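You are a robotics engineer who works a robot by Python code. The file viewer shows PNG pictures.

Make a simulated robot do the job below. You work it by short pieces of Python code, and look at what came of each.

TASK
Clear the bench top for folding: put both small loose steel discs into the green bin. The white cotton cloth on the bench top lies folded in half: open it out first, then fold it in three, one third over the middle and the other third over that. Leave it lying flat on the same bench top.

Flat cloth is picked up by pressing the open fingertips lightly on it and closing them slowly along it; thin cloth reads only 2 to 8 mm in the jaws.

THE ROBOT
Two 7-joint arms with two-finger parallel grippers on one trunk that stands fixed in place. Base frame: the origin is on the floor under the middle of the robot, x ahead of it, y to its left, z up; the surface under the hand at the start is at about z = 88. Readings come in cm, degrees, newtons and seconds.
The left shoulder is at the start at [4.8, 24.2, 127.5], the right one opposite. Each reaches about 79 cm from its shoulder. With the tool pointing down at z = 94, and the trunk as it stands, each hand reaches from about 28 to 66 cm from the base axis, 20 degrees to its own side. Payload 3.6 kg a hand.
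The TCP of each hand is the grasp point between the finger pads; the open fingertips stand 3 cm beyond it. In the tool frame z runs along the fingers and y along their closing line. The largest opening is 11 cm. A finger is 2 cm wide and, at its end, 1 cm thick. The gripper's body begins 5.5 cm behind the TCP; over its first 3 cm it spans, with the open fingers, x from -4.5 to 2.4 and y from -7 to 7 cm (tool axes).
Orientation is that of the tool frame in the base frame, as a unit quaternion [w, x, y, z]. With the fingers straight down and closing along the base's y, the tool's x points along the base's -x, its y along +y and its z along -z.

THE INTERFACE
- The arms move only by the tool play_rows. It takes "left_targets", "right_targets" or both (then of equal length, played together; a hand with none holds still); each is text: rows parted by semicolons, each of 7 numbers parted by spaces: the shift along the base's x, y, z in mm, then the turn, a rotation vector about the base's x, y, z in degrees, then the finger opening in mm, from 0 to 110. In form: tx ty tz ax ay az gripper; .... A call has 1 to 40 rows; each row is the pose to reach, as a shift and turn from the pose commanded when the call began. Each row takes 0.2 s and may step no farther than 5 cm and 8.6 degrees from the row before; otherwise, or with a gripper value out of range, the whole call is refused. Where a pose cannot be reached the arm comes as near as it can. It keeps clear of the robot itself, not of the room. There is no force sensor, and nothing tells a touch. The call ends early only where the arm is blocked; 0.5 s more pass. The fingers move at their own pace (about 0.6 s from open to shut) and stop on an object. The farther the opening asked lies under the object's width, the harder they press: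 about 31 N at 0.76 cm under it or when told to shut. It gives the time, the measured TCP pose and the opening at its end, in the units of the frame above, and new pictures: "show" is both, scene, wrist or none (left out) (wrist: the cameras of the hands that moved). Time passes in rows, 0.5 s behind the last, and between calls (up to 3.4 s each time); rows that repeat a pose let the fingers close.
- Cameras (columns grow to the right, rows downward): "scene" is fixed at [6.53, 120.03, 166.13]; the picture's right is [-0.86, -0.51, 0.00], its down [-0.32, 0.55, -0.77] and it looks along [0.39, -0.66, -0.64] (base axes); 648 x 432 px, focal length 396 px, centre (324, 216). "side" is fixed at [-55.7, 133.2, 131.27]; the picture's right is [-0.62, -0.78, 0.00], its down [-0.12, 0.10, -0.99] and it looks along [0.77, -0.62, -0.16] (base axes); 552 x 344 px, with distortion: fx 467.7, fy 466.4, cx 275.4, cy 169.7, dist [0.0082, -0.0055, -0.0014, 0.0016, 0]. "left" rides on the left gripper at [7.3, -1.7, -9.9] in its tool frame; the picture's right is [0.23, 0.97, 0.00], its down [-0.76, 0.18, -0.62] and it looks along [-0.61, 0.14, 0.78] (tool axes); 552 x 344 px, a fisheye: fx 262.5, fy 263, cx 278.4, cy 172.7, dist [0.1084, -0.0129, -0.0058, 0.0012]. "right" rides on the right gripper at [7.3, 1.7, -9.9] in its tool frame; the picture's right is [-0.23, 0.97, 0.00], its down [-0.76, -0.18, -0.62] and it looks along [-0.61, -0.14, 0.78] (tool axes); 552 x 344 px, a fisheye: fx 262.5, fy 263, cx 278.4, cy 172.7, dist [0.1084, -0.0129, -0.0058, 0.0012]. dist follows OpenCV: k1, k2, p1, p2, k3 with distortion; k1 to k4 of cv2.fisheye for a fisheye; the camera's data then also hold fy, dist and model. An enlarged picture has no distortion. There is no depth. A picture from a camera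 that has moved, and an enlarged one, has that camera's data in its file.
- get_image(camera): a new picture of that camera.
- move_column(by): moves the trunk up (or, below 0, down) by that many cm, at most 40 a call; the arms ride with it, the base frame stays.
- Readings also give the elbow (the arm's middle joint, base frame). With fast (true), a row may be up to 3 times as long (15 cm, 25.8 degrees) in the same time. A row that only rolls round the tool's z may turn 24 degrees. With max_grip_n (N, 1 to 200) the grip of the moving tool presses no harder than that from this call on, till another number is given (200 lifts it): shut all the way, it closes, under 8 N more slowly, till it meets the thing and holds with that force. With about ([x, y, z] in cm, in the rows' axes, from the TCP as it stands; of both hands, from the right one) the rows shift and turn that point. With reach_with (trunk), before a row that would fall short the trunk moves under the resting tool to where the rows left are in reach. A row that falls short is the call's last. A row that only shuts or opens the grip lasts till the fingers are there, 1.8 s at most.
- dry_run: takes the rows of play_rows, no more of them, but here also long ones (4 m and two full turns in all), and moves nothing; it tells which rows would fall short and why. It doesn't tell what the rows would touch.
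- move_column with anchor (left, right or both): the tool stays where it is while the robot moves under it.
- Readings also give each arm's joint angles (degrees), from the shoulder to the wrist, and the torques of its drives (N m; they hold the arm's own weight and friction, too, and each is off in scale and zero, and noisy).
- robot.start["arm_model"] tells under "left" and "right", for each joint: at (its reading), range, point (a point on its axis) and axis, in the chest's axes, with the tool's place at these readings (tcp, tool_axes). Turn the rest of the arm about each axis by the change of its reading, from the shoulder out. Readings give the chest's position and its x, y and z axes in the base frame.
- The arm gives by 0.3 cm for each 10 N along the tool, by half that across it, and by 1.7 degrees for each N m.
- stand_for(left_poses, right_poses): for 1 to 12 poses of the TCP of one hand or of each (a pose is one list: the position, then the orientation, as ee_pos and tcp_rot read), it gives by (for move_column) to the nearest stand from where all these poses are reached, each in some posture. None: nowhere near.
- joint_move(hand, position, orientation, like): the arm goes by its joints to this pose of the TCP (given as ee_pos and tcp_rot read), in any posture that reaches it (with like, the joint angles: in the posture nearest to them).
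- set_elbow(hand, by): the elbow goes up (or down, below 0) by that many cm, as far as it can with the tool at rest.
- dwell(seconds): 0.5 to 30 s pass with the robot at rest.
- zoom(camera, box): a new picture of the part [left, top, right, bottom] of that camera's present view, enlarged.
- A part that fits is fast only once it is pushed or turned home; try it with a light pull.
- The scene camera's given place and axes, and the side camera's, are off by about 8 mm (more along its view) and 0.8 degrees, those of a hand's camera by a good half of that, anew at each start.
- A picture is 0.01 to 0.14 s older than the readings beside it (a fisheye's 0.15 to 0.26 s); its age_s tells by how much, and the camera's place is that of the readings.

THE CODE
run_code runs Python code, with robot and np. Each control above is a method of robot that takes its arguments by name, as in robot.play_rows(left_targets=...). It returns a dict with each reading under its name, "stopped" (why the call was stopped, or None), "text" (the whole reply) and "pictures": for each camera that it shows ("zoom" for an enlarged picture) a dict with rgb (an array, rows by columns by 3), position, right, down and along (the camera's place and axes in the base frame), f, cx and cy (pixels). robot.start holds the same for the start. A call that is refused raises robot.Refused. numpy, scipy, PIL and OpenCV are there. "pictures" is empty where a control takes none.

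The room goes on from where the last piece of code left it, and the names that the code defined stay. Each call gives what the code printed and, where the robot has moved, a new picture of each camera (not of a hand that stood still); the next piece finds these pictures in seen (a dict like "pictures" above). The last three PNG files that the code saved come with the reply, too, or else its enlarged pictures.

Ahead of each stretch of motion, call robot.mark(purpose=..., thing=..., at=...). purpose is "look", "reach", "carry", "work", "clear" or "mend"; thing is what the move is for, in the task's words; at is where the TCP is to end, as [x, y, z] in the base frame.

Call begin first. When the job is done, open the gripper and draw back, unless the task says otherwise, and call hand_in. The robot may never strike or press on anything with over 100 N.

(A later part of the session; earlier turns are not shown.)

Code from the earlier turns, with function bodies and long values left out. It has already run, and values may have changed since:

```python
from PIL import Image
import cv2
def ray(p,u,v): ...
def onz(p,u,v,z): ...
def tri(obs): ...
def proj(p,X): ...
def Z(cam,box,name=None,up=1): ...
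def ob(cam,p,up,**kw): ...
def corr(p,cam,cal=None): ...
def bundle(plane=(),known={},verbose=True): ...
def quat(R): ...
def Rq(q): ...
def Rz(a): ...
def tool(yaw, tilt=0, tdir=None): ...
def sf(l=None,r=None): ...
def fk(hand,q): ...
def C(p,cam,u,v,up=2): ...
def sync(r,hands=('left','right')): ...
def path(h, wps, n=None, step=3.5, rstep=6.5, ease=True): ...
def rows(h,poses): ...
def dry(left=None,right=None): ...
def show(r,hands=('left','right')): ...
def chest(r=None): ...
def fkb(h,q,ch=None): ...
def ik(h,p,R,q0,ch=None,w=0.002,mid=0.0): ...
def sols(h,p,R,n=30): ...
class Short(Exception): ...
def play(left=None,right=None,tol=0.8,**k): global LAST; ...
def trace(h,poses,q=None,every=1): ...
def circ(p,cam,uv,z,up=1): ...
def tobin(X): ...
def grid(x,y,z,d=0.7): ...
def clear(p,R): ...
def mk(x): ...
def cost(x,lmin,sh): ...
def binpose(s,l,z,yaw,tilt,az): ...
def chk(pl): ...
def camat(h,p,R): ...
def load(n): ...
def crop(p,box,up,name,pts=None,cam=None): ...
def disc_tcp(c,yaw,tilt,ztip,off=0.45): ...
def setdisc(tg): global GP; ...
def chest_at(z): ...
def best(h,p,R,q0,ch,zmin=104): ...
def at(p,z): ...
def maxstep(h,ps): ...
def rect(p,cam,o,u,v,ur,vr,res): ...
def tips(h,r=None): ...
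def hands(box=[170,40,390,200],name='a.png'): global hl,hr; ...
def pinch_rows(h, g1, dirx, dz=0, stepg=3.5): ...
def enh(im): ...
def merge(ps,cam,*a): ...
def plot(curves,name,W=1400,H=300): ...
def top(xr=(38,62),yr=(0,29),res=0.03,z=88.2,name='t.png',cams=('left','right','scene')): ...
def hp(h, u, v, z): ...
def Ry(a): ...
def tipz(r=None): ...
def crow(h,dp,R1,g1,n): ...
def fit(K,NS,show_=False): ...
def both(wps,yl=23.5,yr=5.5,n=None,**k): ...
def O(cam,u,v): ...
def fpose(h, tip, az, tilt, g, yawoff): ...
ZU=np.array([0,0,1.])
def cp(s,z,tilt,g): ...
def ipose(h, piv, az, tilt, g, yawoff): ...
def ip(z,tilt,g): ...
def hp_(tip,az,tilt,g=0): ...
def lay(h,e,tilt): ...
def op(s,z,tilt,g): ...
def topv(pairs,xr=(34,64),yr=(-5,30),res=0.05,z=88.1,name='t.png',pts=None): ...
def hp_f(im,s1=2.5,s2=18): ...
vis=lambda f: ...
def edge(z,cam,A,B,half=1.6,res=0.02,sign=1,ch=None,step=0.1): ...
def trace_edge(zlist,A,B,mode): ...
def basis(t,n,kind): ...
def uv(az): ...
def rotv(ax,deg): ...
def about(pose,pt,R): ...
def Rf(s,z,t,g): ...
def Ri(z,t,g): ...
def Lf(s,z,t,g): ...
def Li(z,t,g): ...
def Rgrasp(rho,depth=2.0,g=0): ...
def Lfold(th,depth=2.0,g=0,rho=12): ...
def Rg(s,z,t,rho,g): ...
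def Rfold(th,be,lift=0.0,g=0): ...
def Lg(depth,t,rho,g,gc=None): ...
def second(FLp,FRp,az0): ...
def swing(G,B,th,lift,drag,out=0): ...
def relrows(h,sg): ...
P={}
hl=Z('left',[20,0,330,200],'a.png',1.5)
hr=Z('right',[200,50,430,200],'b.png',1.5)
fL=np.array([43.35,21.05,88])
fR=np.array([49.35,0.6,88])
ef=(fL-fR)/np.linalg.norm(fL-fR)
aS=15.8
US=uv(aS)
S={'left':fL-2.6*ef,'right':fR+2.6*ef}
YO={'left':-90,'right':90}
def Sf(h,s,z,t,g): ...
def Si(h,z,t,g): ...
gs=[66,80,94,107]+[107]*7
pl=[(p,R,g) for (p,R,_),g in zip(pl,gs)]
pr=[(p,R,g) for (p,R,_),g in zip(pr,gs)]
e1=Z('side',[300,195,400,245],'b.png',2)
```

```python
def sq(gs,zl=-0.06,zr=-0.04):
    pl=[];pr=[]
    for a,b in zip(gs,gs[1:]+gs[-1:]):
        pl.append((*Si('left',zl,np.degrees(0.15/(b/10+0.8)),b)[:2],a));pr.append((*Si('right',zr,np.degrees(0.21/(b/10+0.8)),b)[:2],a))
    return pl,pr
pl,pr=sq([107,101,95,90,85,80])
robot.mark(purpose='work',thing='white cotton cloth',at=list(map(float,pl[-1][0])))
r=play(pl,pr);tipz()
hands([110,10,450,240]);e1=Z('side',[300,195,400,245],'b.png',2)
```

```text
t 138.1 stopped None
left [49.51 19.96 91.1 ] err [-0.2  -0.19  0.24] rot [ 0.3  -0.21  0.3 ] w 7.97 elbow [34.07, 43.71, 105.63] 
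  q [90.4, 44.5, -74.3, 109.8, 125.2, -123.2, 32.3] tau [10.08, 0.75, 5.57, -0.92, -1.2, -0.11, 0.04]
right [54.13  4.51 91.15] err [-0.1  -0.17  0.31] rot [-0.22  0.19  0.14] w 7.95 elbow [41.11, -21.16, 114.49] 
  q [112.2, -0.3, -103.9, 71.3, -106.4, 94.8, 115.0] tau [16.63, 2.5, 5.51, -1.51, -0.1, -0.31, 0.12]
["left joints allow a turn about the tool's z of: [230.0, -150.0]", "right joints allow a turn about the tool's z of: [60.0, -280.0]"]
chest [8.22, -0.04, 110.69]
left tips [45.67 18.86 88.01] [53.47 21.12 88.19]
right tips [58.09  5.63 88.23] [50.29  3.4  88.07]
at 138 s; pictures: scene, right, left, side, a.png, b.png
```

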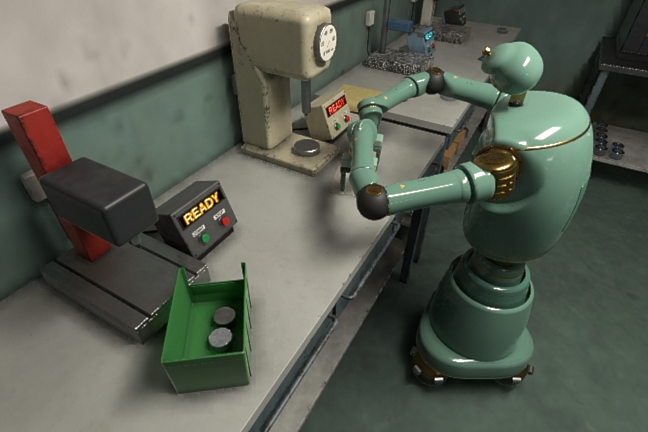

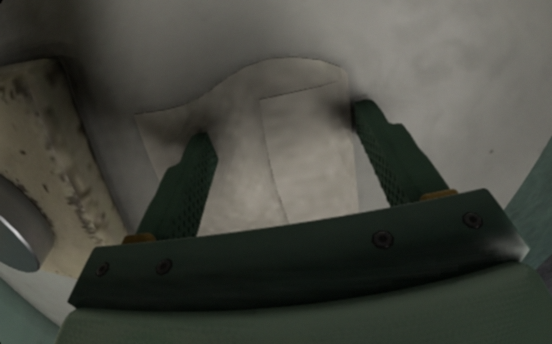

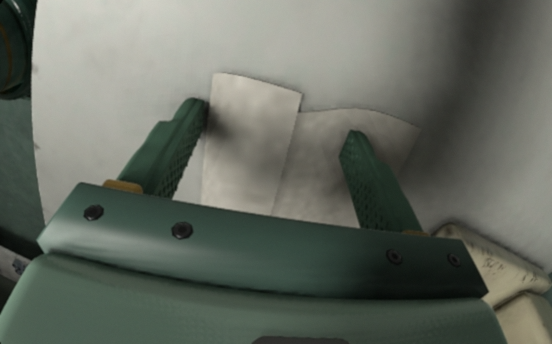

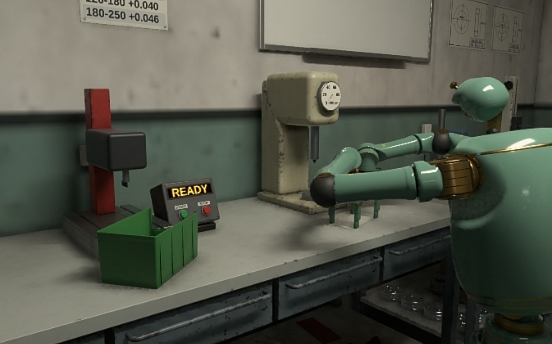

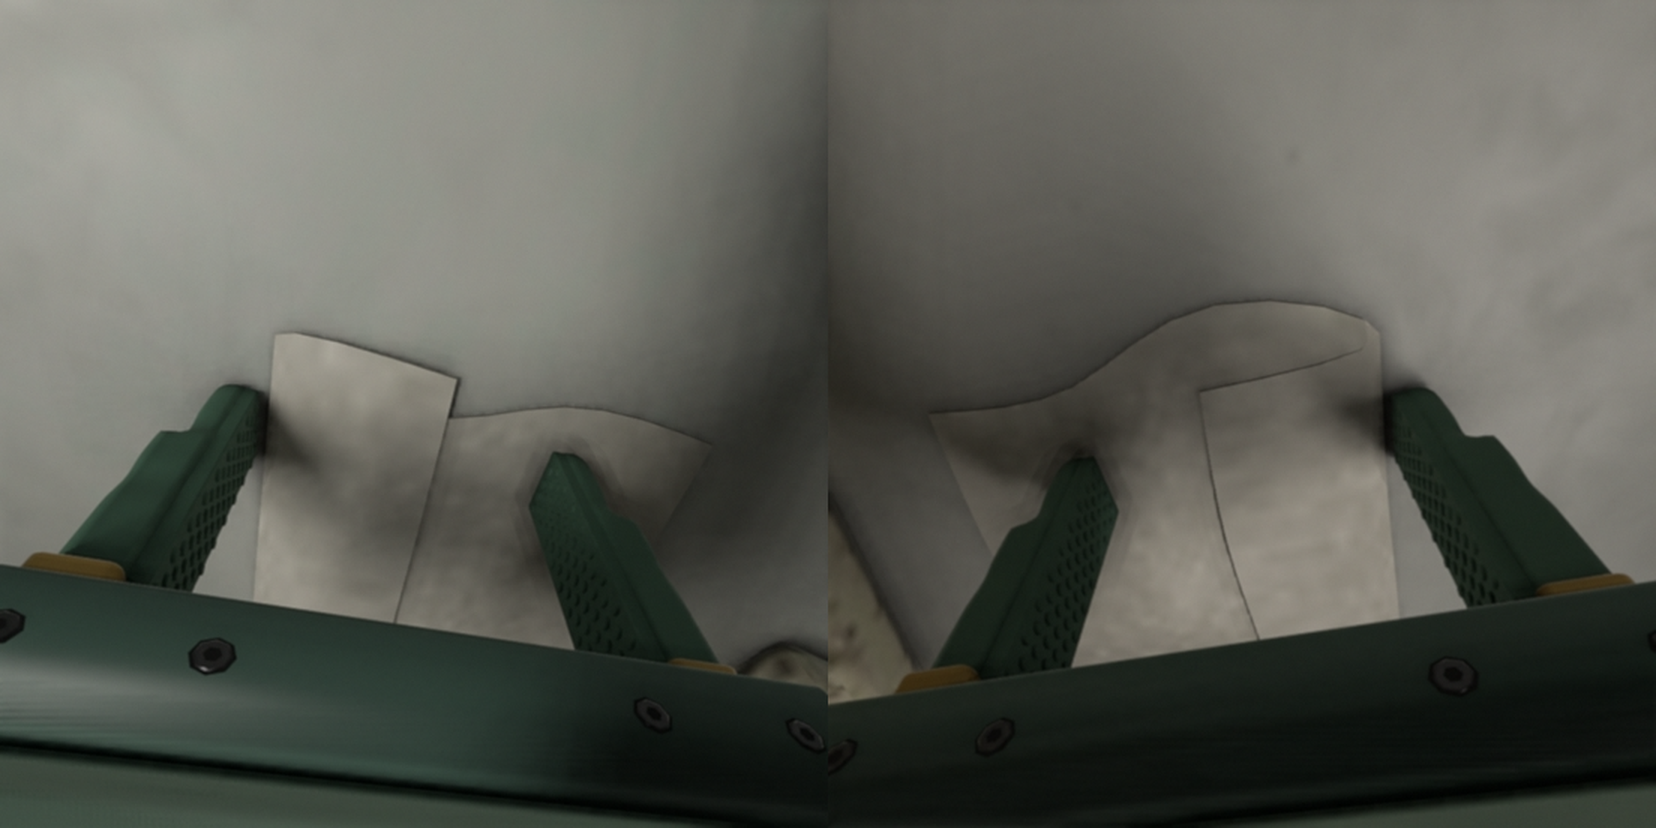

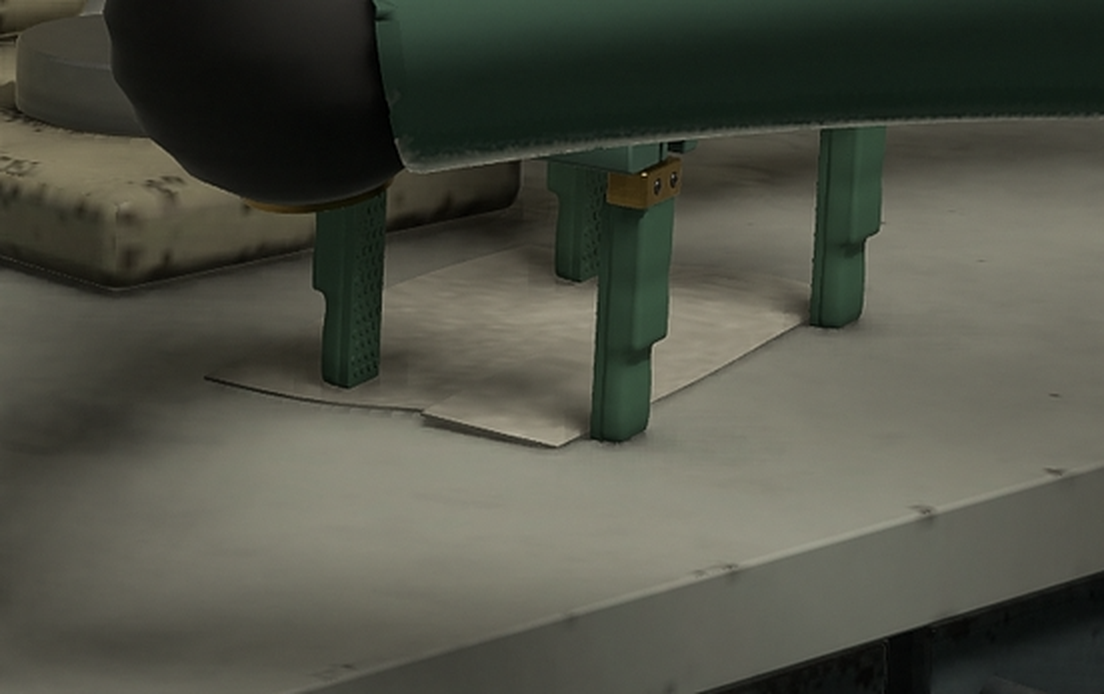

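```python
pl,pr=sq([80,76,72,68,64])
robot.mark(purpose='work',thing='white cotton cloth',at=list(map(float,pl[-1][0])))
r=play(pl,pr);tipz()
hands([110,10,450,240]);e1=Z('side',[300,195,400,245],'b.png',2)
topv([(hl,'left'),(hr,'right')],xr=(38,68),name='t.png')
```

```text
t 139.8 stopped None
left [50.3  20.16 91.1 ] err [-0.17 -0.2   0.24] rot [ 0.06 -0.44  0.3 ] w 6.38 elbow [34.04, 43.7, 105.76] 
  q [90.3, 44.1, -73.9, 108.3, 124.6, -123.2, 31.0] tau [10.38, 1.46, 5.6, -1.39, -1.23, -0.34, 0.04]
right [54.8   4.9  91.18] err [-0.18  0.    0.34] rot [-0.09  0.19  0.05] w 6.36 elbow [40.84, -20.82, 114.38] 
  q [111.9, -1.2, -104.0, 69.1, -106.3, 94.8, 113.8] tau [16.54, 2.68, 5.07, -1.73, -0.18, -0.16, 0.09]
["left joints allow a turn about the tool's z of: [220.0, -170.0]", "right joints allow a turn about the tool's z of: [60.0, -280.0]"]
chest [8.22, -0.03, 110.69]
left tips [47.24 19.27 88.01] [53.52 21.09 88.19]
right tips [58.01  5.81 88.26] [51.74  4.03 88.1 ]
at 140 s; pictures: scene, right, left, side, a.png, b.png, t.png
```

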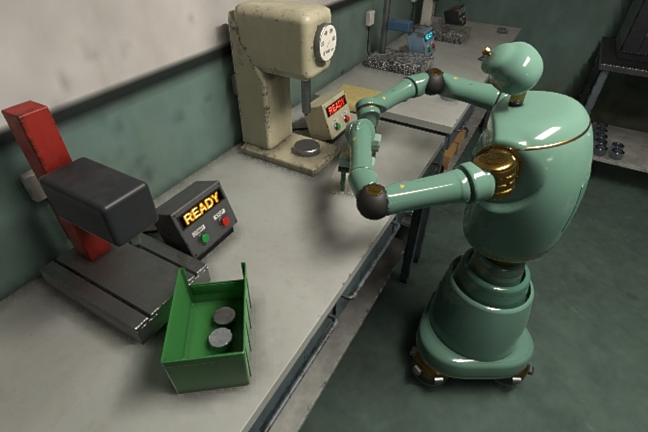

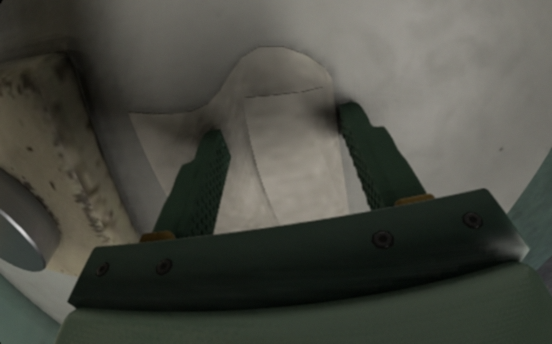

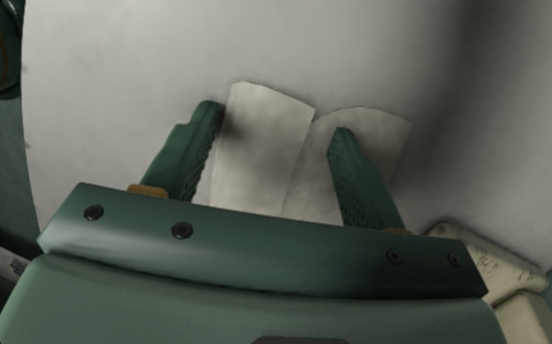

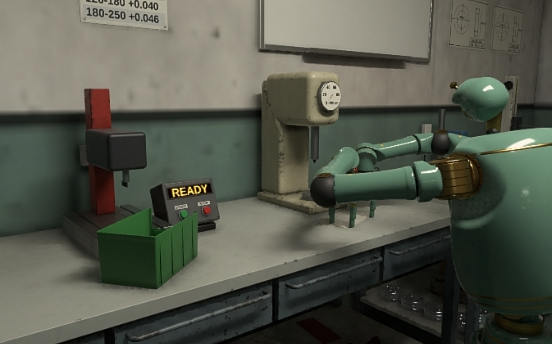

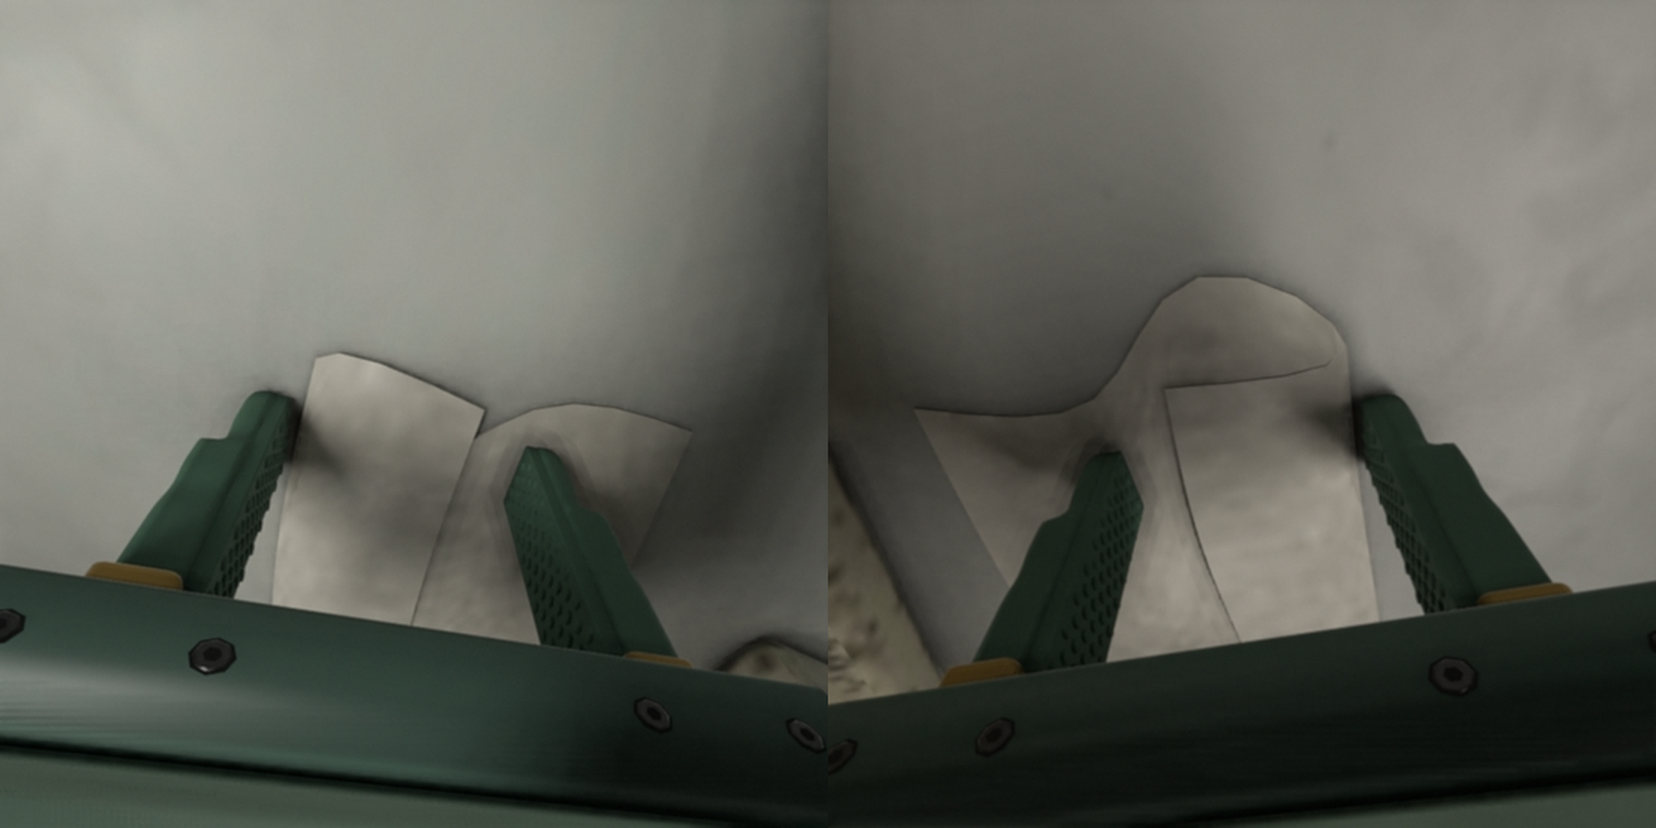

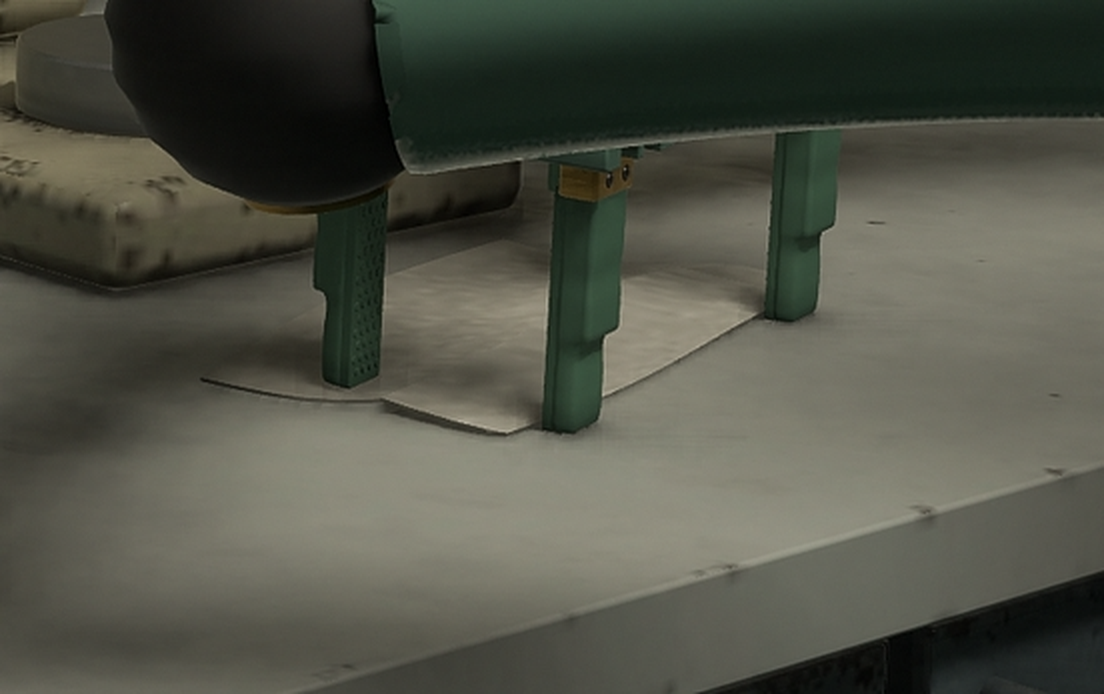

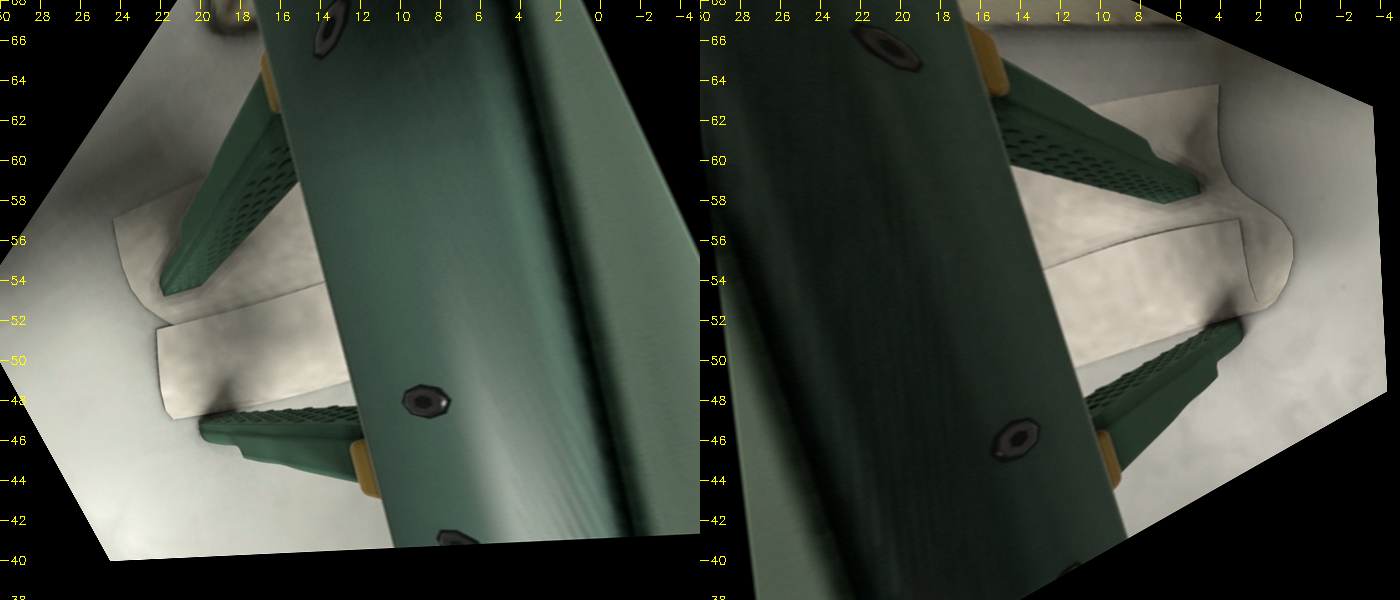

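```python
pl,pr=sq([64,68,72,76])
robot.mark(purpose='clear',thing='white cotton cloth',at=list(map(float,pl[-1][0])))
r=play(pl,pr);tipz()
hands([110,10,450,240]);e1=Z('side',[300,195,400,245],'b.png',2)
topv([(hl,'left'),(hr,'right')],xr=(38,68),name='t.png')
```

```text
t 140.8 stopped None
left [50.16 20.21 91.02] err [0.26 0.01 0.16] rot [-0.15 -0.55  0.71] w 7.55 elbow [33.78, 44.12, 105.74] 
  q [90.3, 44.7, -73.8, 109.2, 124.6, -122.8, 31.5] tau [8.32, 0.89, 3.9, 0.92, 1.24, 0.33, -0.1]
right [54.48  4.7  91.14] err [ 0.06 -0.04  0.3 ] rot [-0.19 -0.07 -0.02] w 7.54 elbow [41.04, -20.85, 114.39] 
  q [112.2, -0.6, -104.0, 70.7, -106.5, 94.8, 114.9] tau [13.31, 2.0, 3.98, 0.12, 0.57, 0.59, 0.1]
["left joints allow a turn about the tool's z of: [230.0, -150.0]", "right joints allow a turn about the tool's z of: [60.0, -280.0]"]
chest [8.32, 0.03, 110.72]
left tips [46.55 19.12 87.92] [53.94 21.31 88.12]
right tips [58.26  5.76 88.24] [50.85  3.66 88.04]
at 141 s; pictures: scene, right, left, side, a.png, b.png, t.png
```

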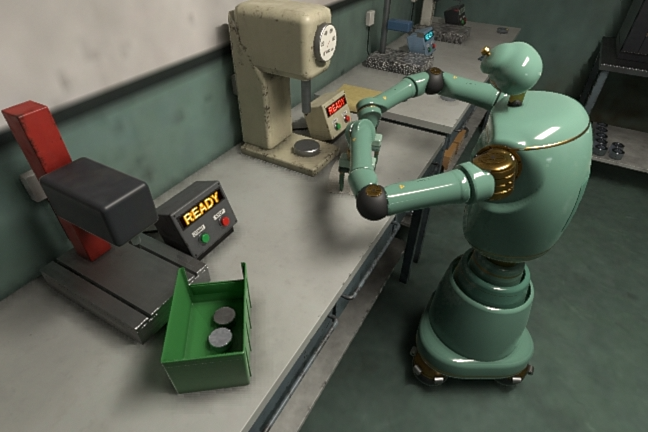

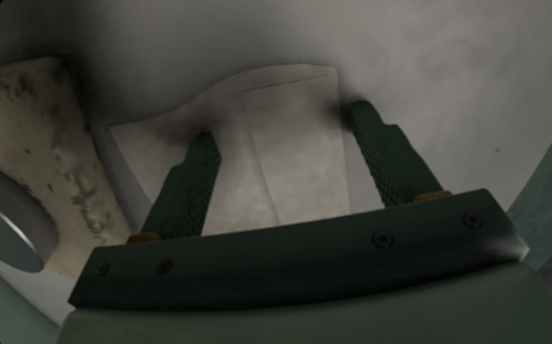

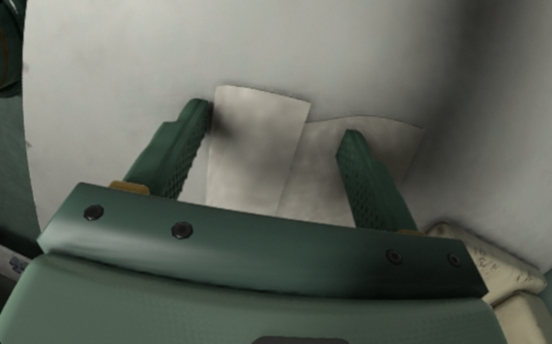

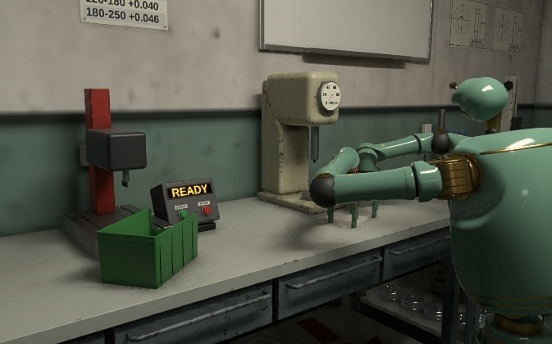

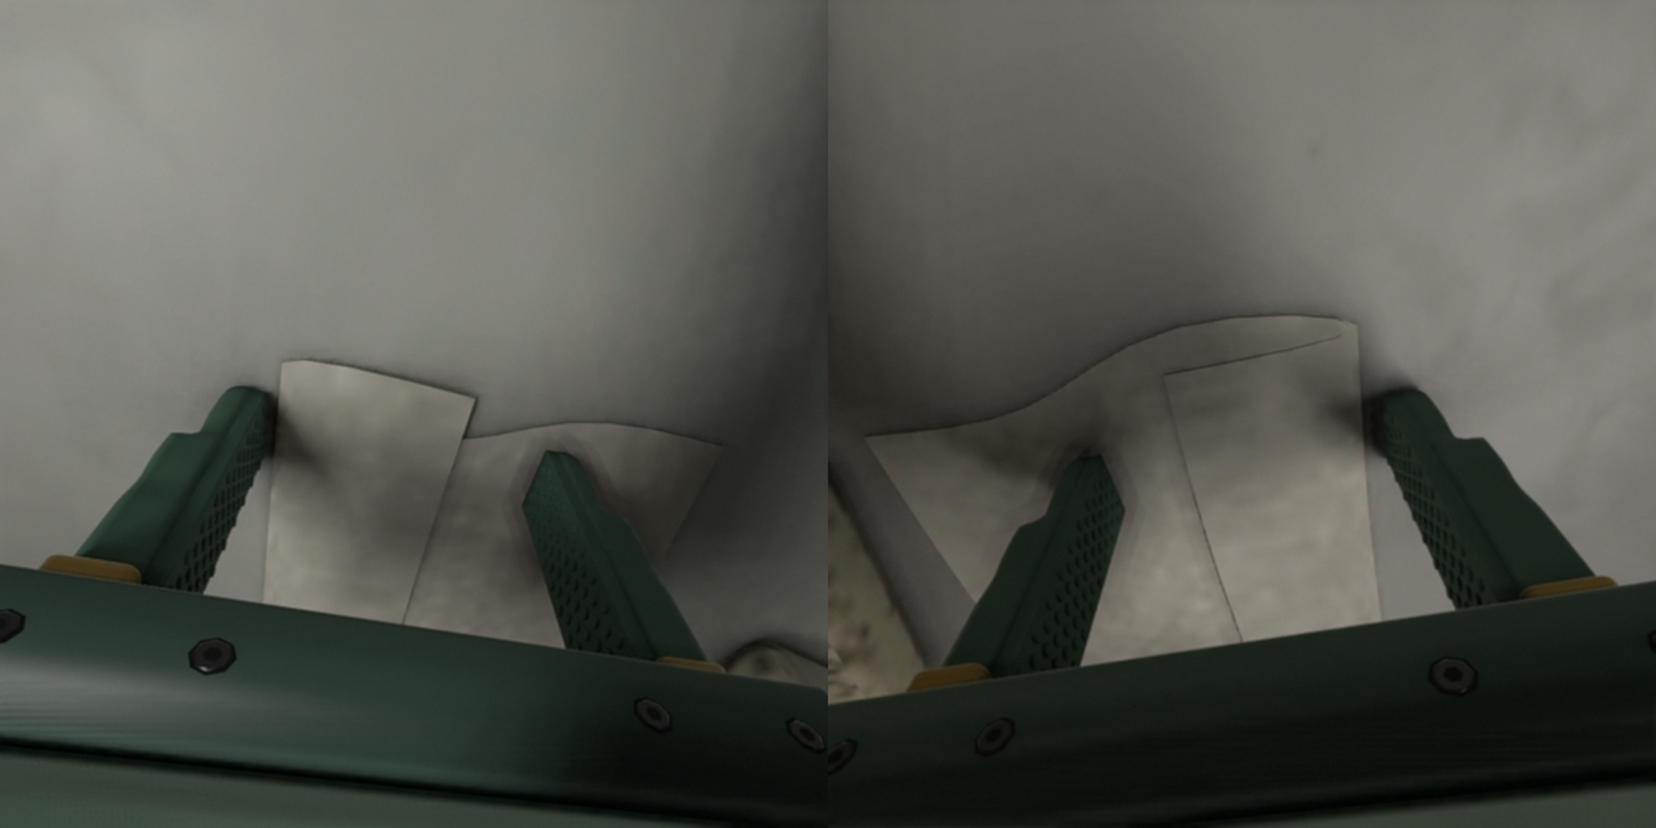

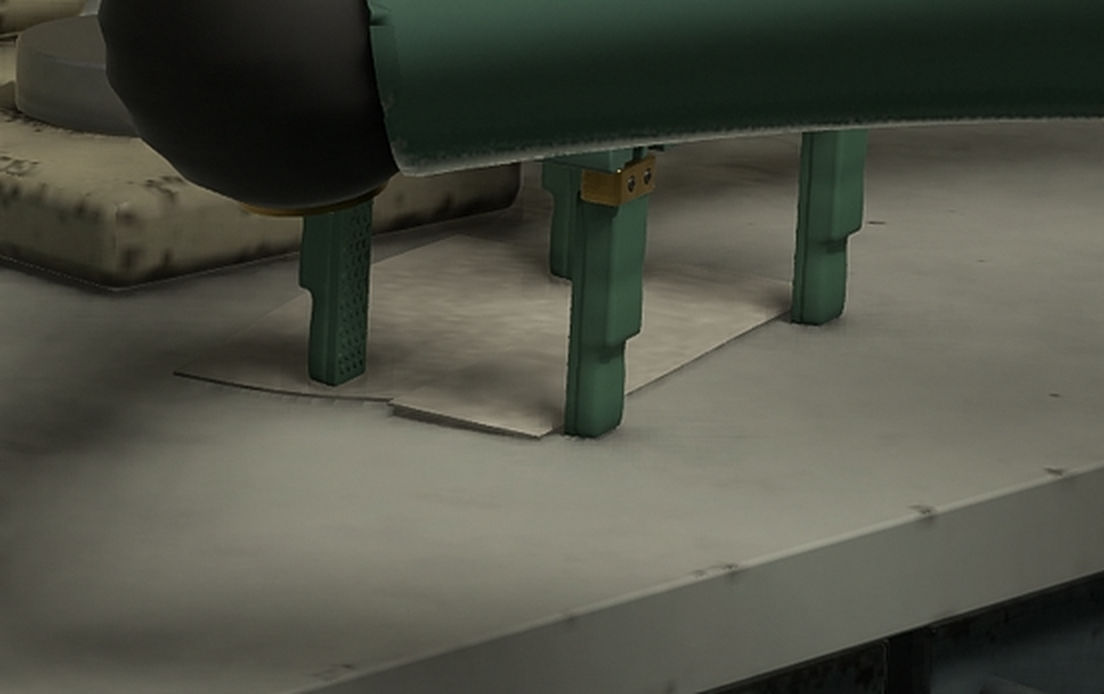

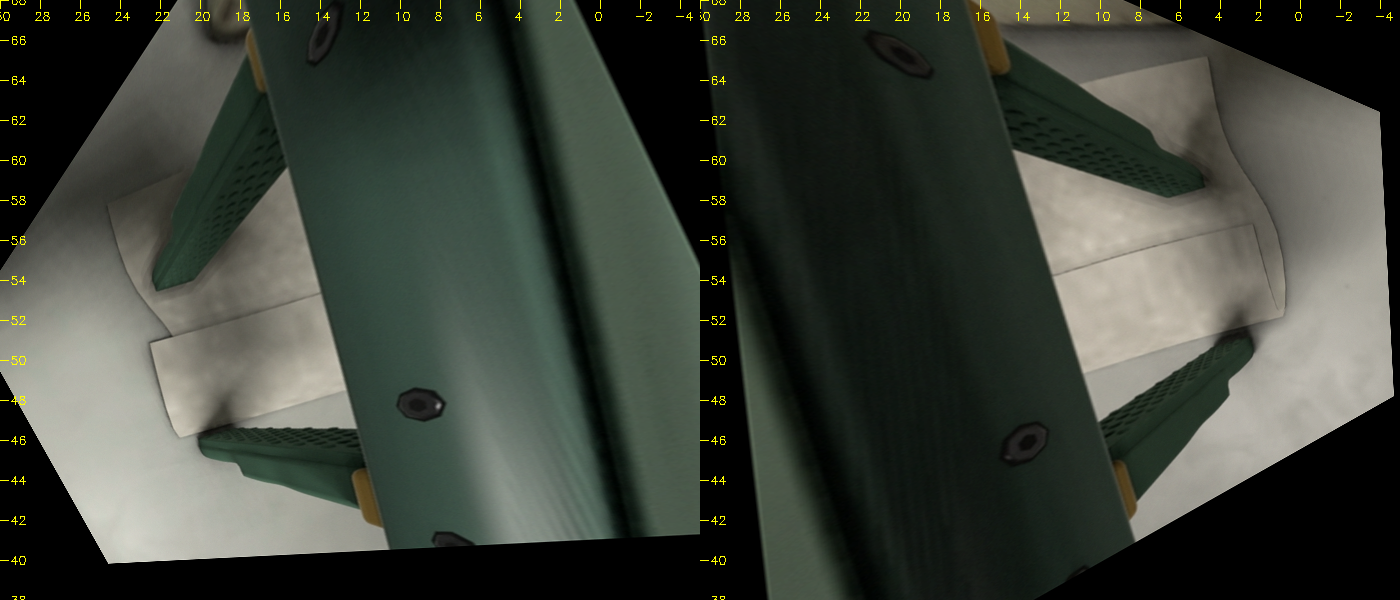

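```python
pv={h:S[h]+10.7*US for h in S}
def Dg(h,t,tilt,z,g):
    ang=-12*t;c=pv['left']+t*np.array([-2.0,-0.4,0]);q_=c+Rz(ang)@(pv[h]-pv['left'])
    return ipose(h,q_+z*ZU,aS+ang,tilt,g,YO[h])
u=np.arange(1,9)/8;u=u-0.6*np.sin(2*np.pi*u)/(2*np.pi)
pl=[Dg('left',0,-2,0.03,82),Dg('left',0,-5,0.06,90)]+[Dg('left',t,-5,0.06,90) for t in u]
pr=[Dg('right',0,-2,0.0,76),Dg('right',0,-5,0.0,76)]+[Dg('right',t,-5,0.0,76) for t in u]
print(maxstep('left',pl),maxstep('right',pr));d=dry(pl,pr)
if d['text'].startswith('every'):
    robot.mark(purpose='mend',thing='white cotton cloth',at=list(map(float,pr[-1][0])))
    r=play(pl,pr);tipz()
    hands([110,10,450,240]);e1=Z('side',[300,195,400,245],'b.png',2)
    topv([(hl,'left'),(hr,'right')],xr=(38,68),name='t.png')
```

```text
(np.float64(0.44062269004765364), np.float64(3.0231389198764704)) (np.float64(1.0553251653980733), np.float64(3.4323944878270587))
every row is in reach
t 143.2 stopped None
left [47.29 20.68 91.62] err [-0.08 -0.06  0.11] rot [ 0.29 -0.69  0.57] w 8.94 elbow [33.3, 44.59, 105.9] 
  q [90.2, 46.3, -73.1, 111.4, 133.6, -127.4, 23.7] tau [10.09, 1.08, 5.89, -0.62, 0.5, 0.1, -0.11]
right [49.27  4.53 91.56] err [-0.02 -0.19  0.17] rot [ 0.03 -0.46  0.17] w 7.62 elbow [41.16, -22.34, 114.79] 
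  q [112.4, 1.8, -101.7, 79.7, -104.5, 98.5, 131.3] tau [14.94, 1.99, 5.23, -0.81, 0.33, 0.24, 0.13]
["left joints allow a turn about the tool's z of: [220.0, -190.0]", "right joints allow a turn about the tool's z of: [40.0, -300.0]"]
chest [8.15, -0.02, 110.6]
left tips [42.54 20.33 88.97] [51.59 21.02 88.29]
right tips [52.9   4.78 88.26] [45.16  4.24 88.88]
at 143 s; pictures: scene, right, left, side, a.png, b.png, t.png
```

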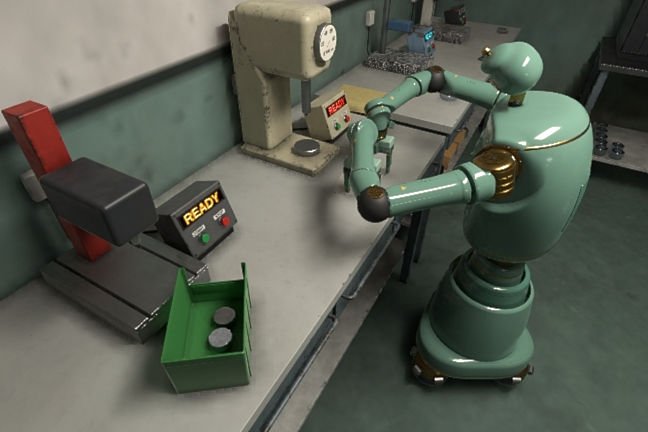

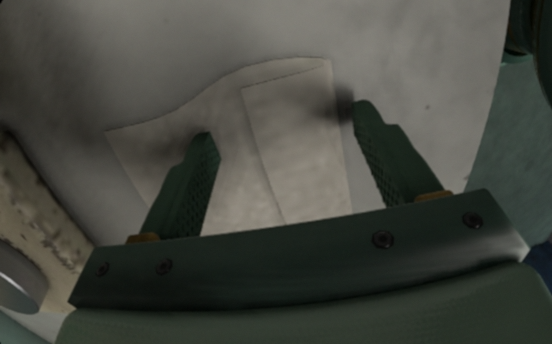

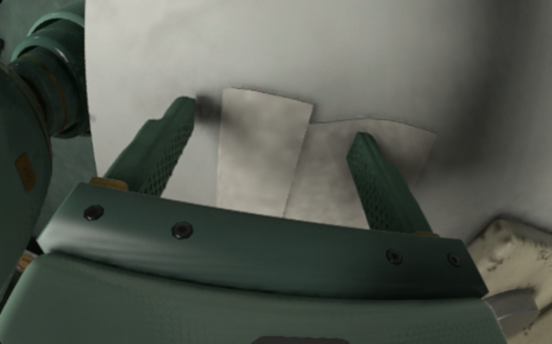

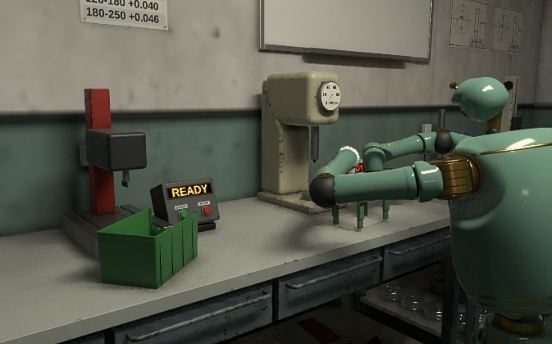

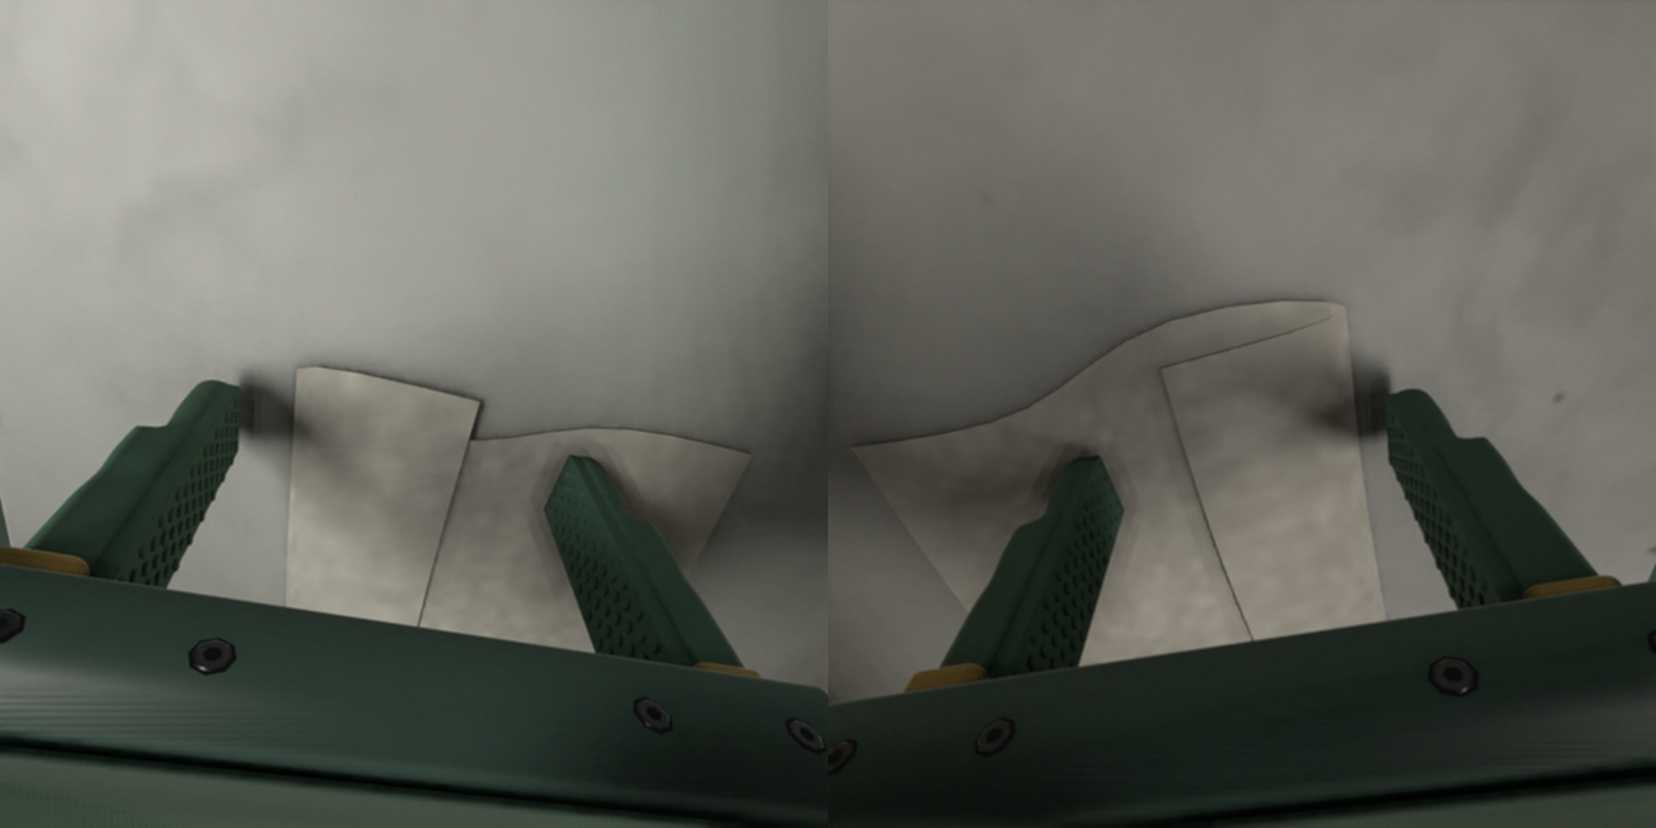

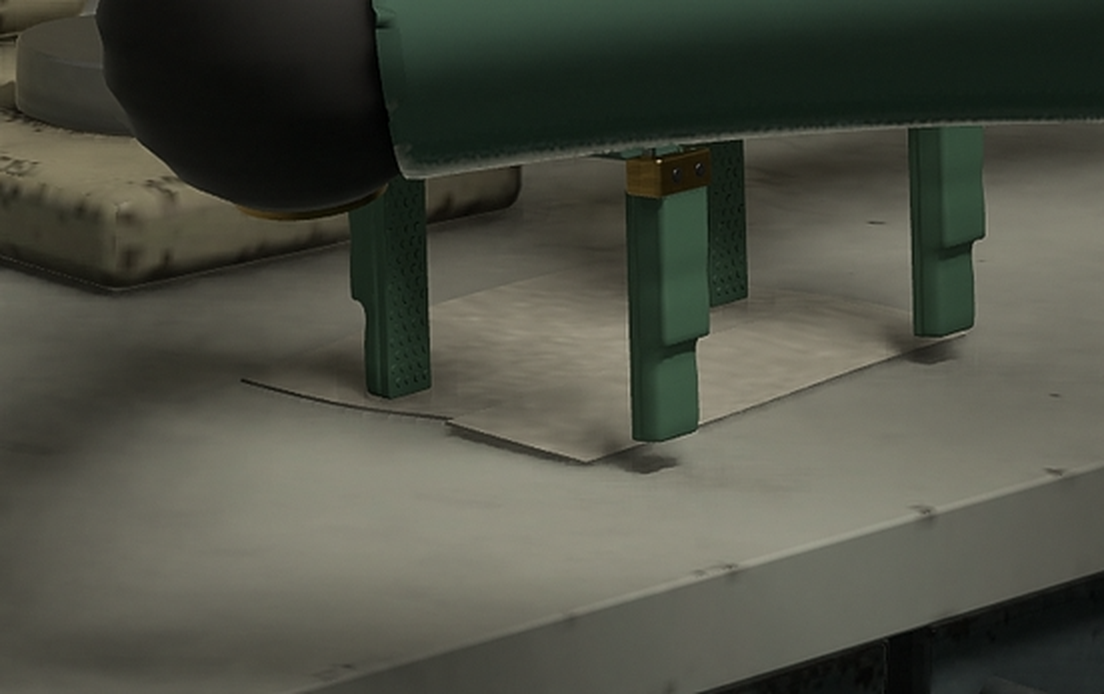

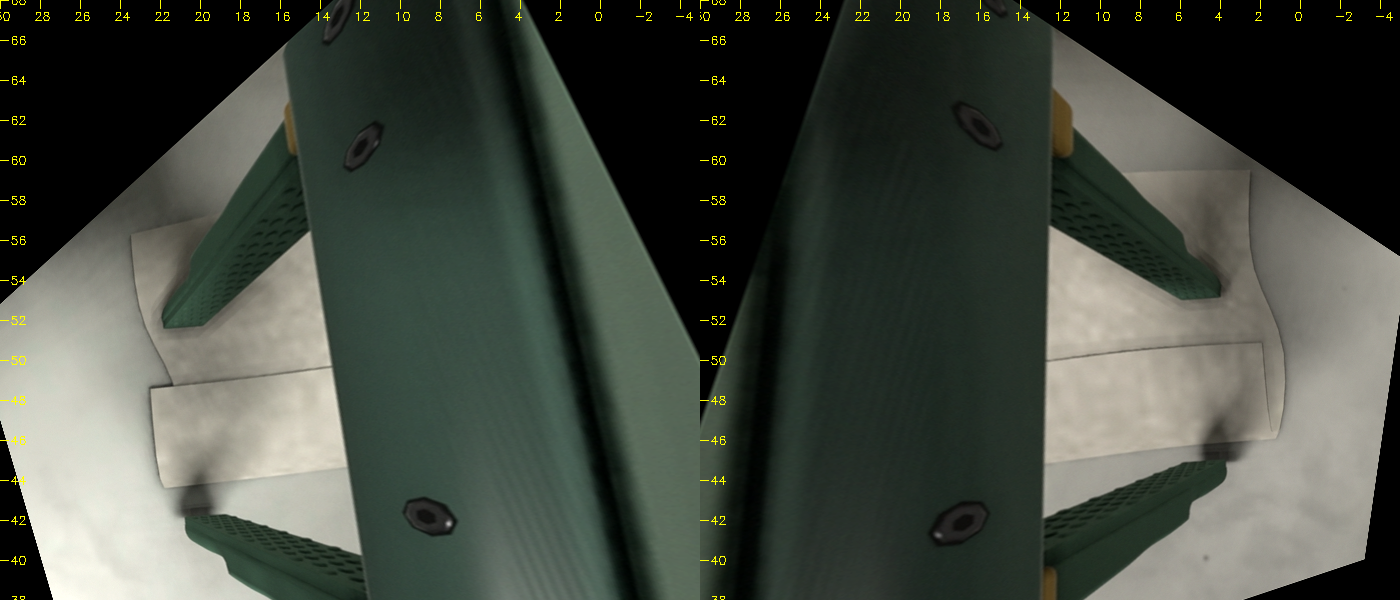

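```python
h0l,h0r=hl,hr
r=robot.dwell(seconds=6);LAST=r
hands([110,10,450,240])
def marks(p,cam,pts): return [onz(*C(p,cam,u,v,1.5),z).round(2) for u,v,z in pts]
def flow(p0,p1,cam):
    a=rect(p0,cam,(62,27,88.2),(0,-1,0),(-1,0,0),(0,30),(0,22),(0.04,0.04));b=rect(p1,cam,(62,27,88.2),(0,-1,0),(-1,0,0),(0,30),(0,22),(0.04,0.04))
    ga,gb=[cv2.cvtColor(x,cv2.COLOR_RGB2GRAY).astype(float) for x in(a,b)]
    return np.clip(128+5*(gb-ga),0,255).astype(np.uint8)
Image.fromarray(np.hstack([flow(h0l,hl,'left'),flow(h0r,hr,'right')])).save('b.png')
print(marks(h0l,'left',[(297,368,88.15),(480,401,88.35),(752,453,88.15)]),marks(h0r,'right',[(518,304,88.15),(332,368,88.35),(24,445,88.15)]))
```

```text
[array([43.64, 21.83, 88.15]), array([48.54, 22.61, 88.35]), array([56.25, 23.53, 88.15])] [array([46.08,  1.19, 88.15]), array([50.86,  1.84, 88.35]), array([59.4 ,  2.44, 88.15])]
at 149 s; pictures: scene, side, a.png, b.png
```

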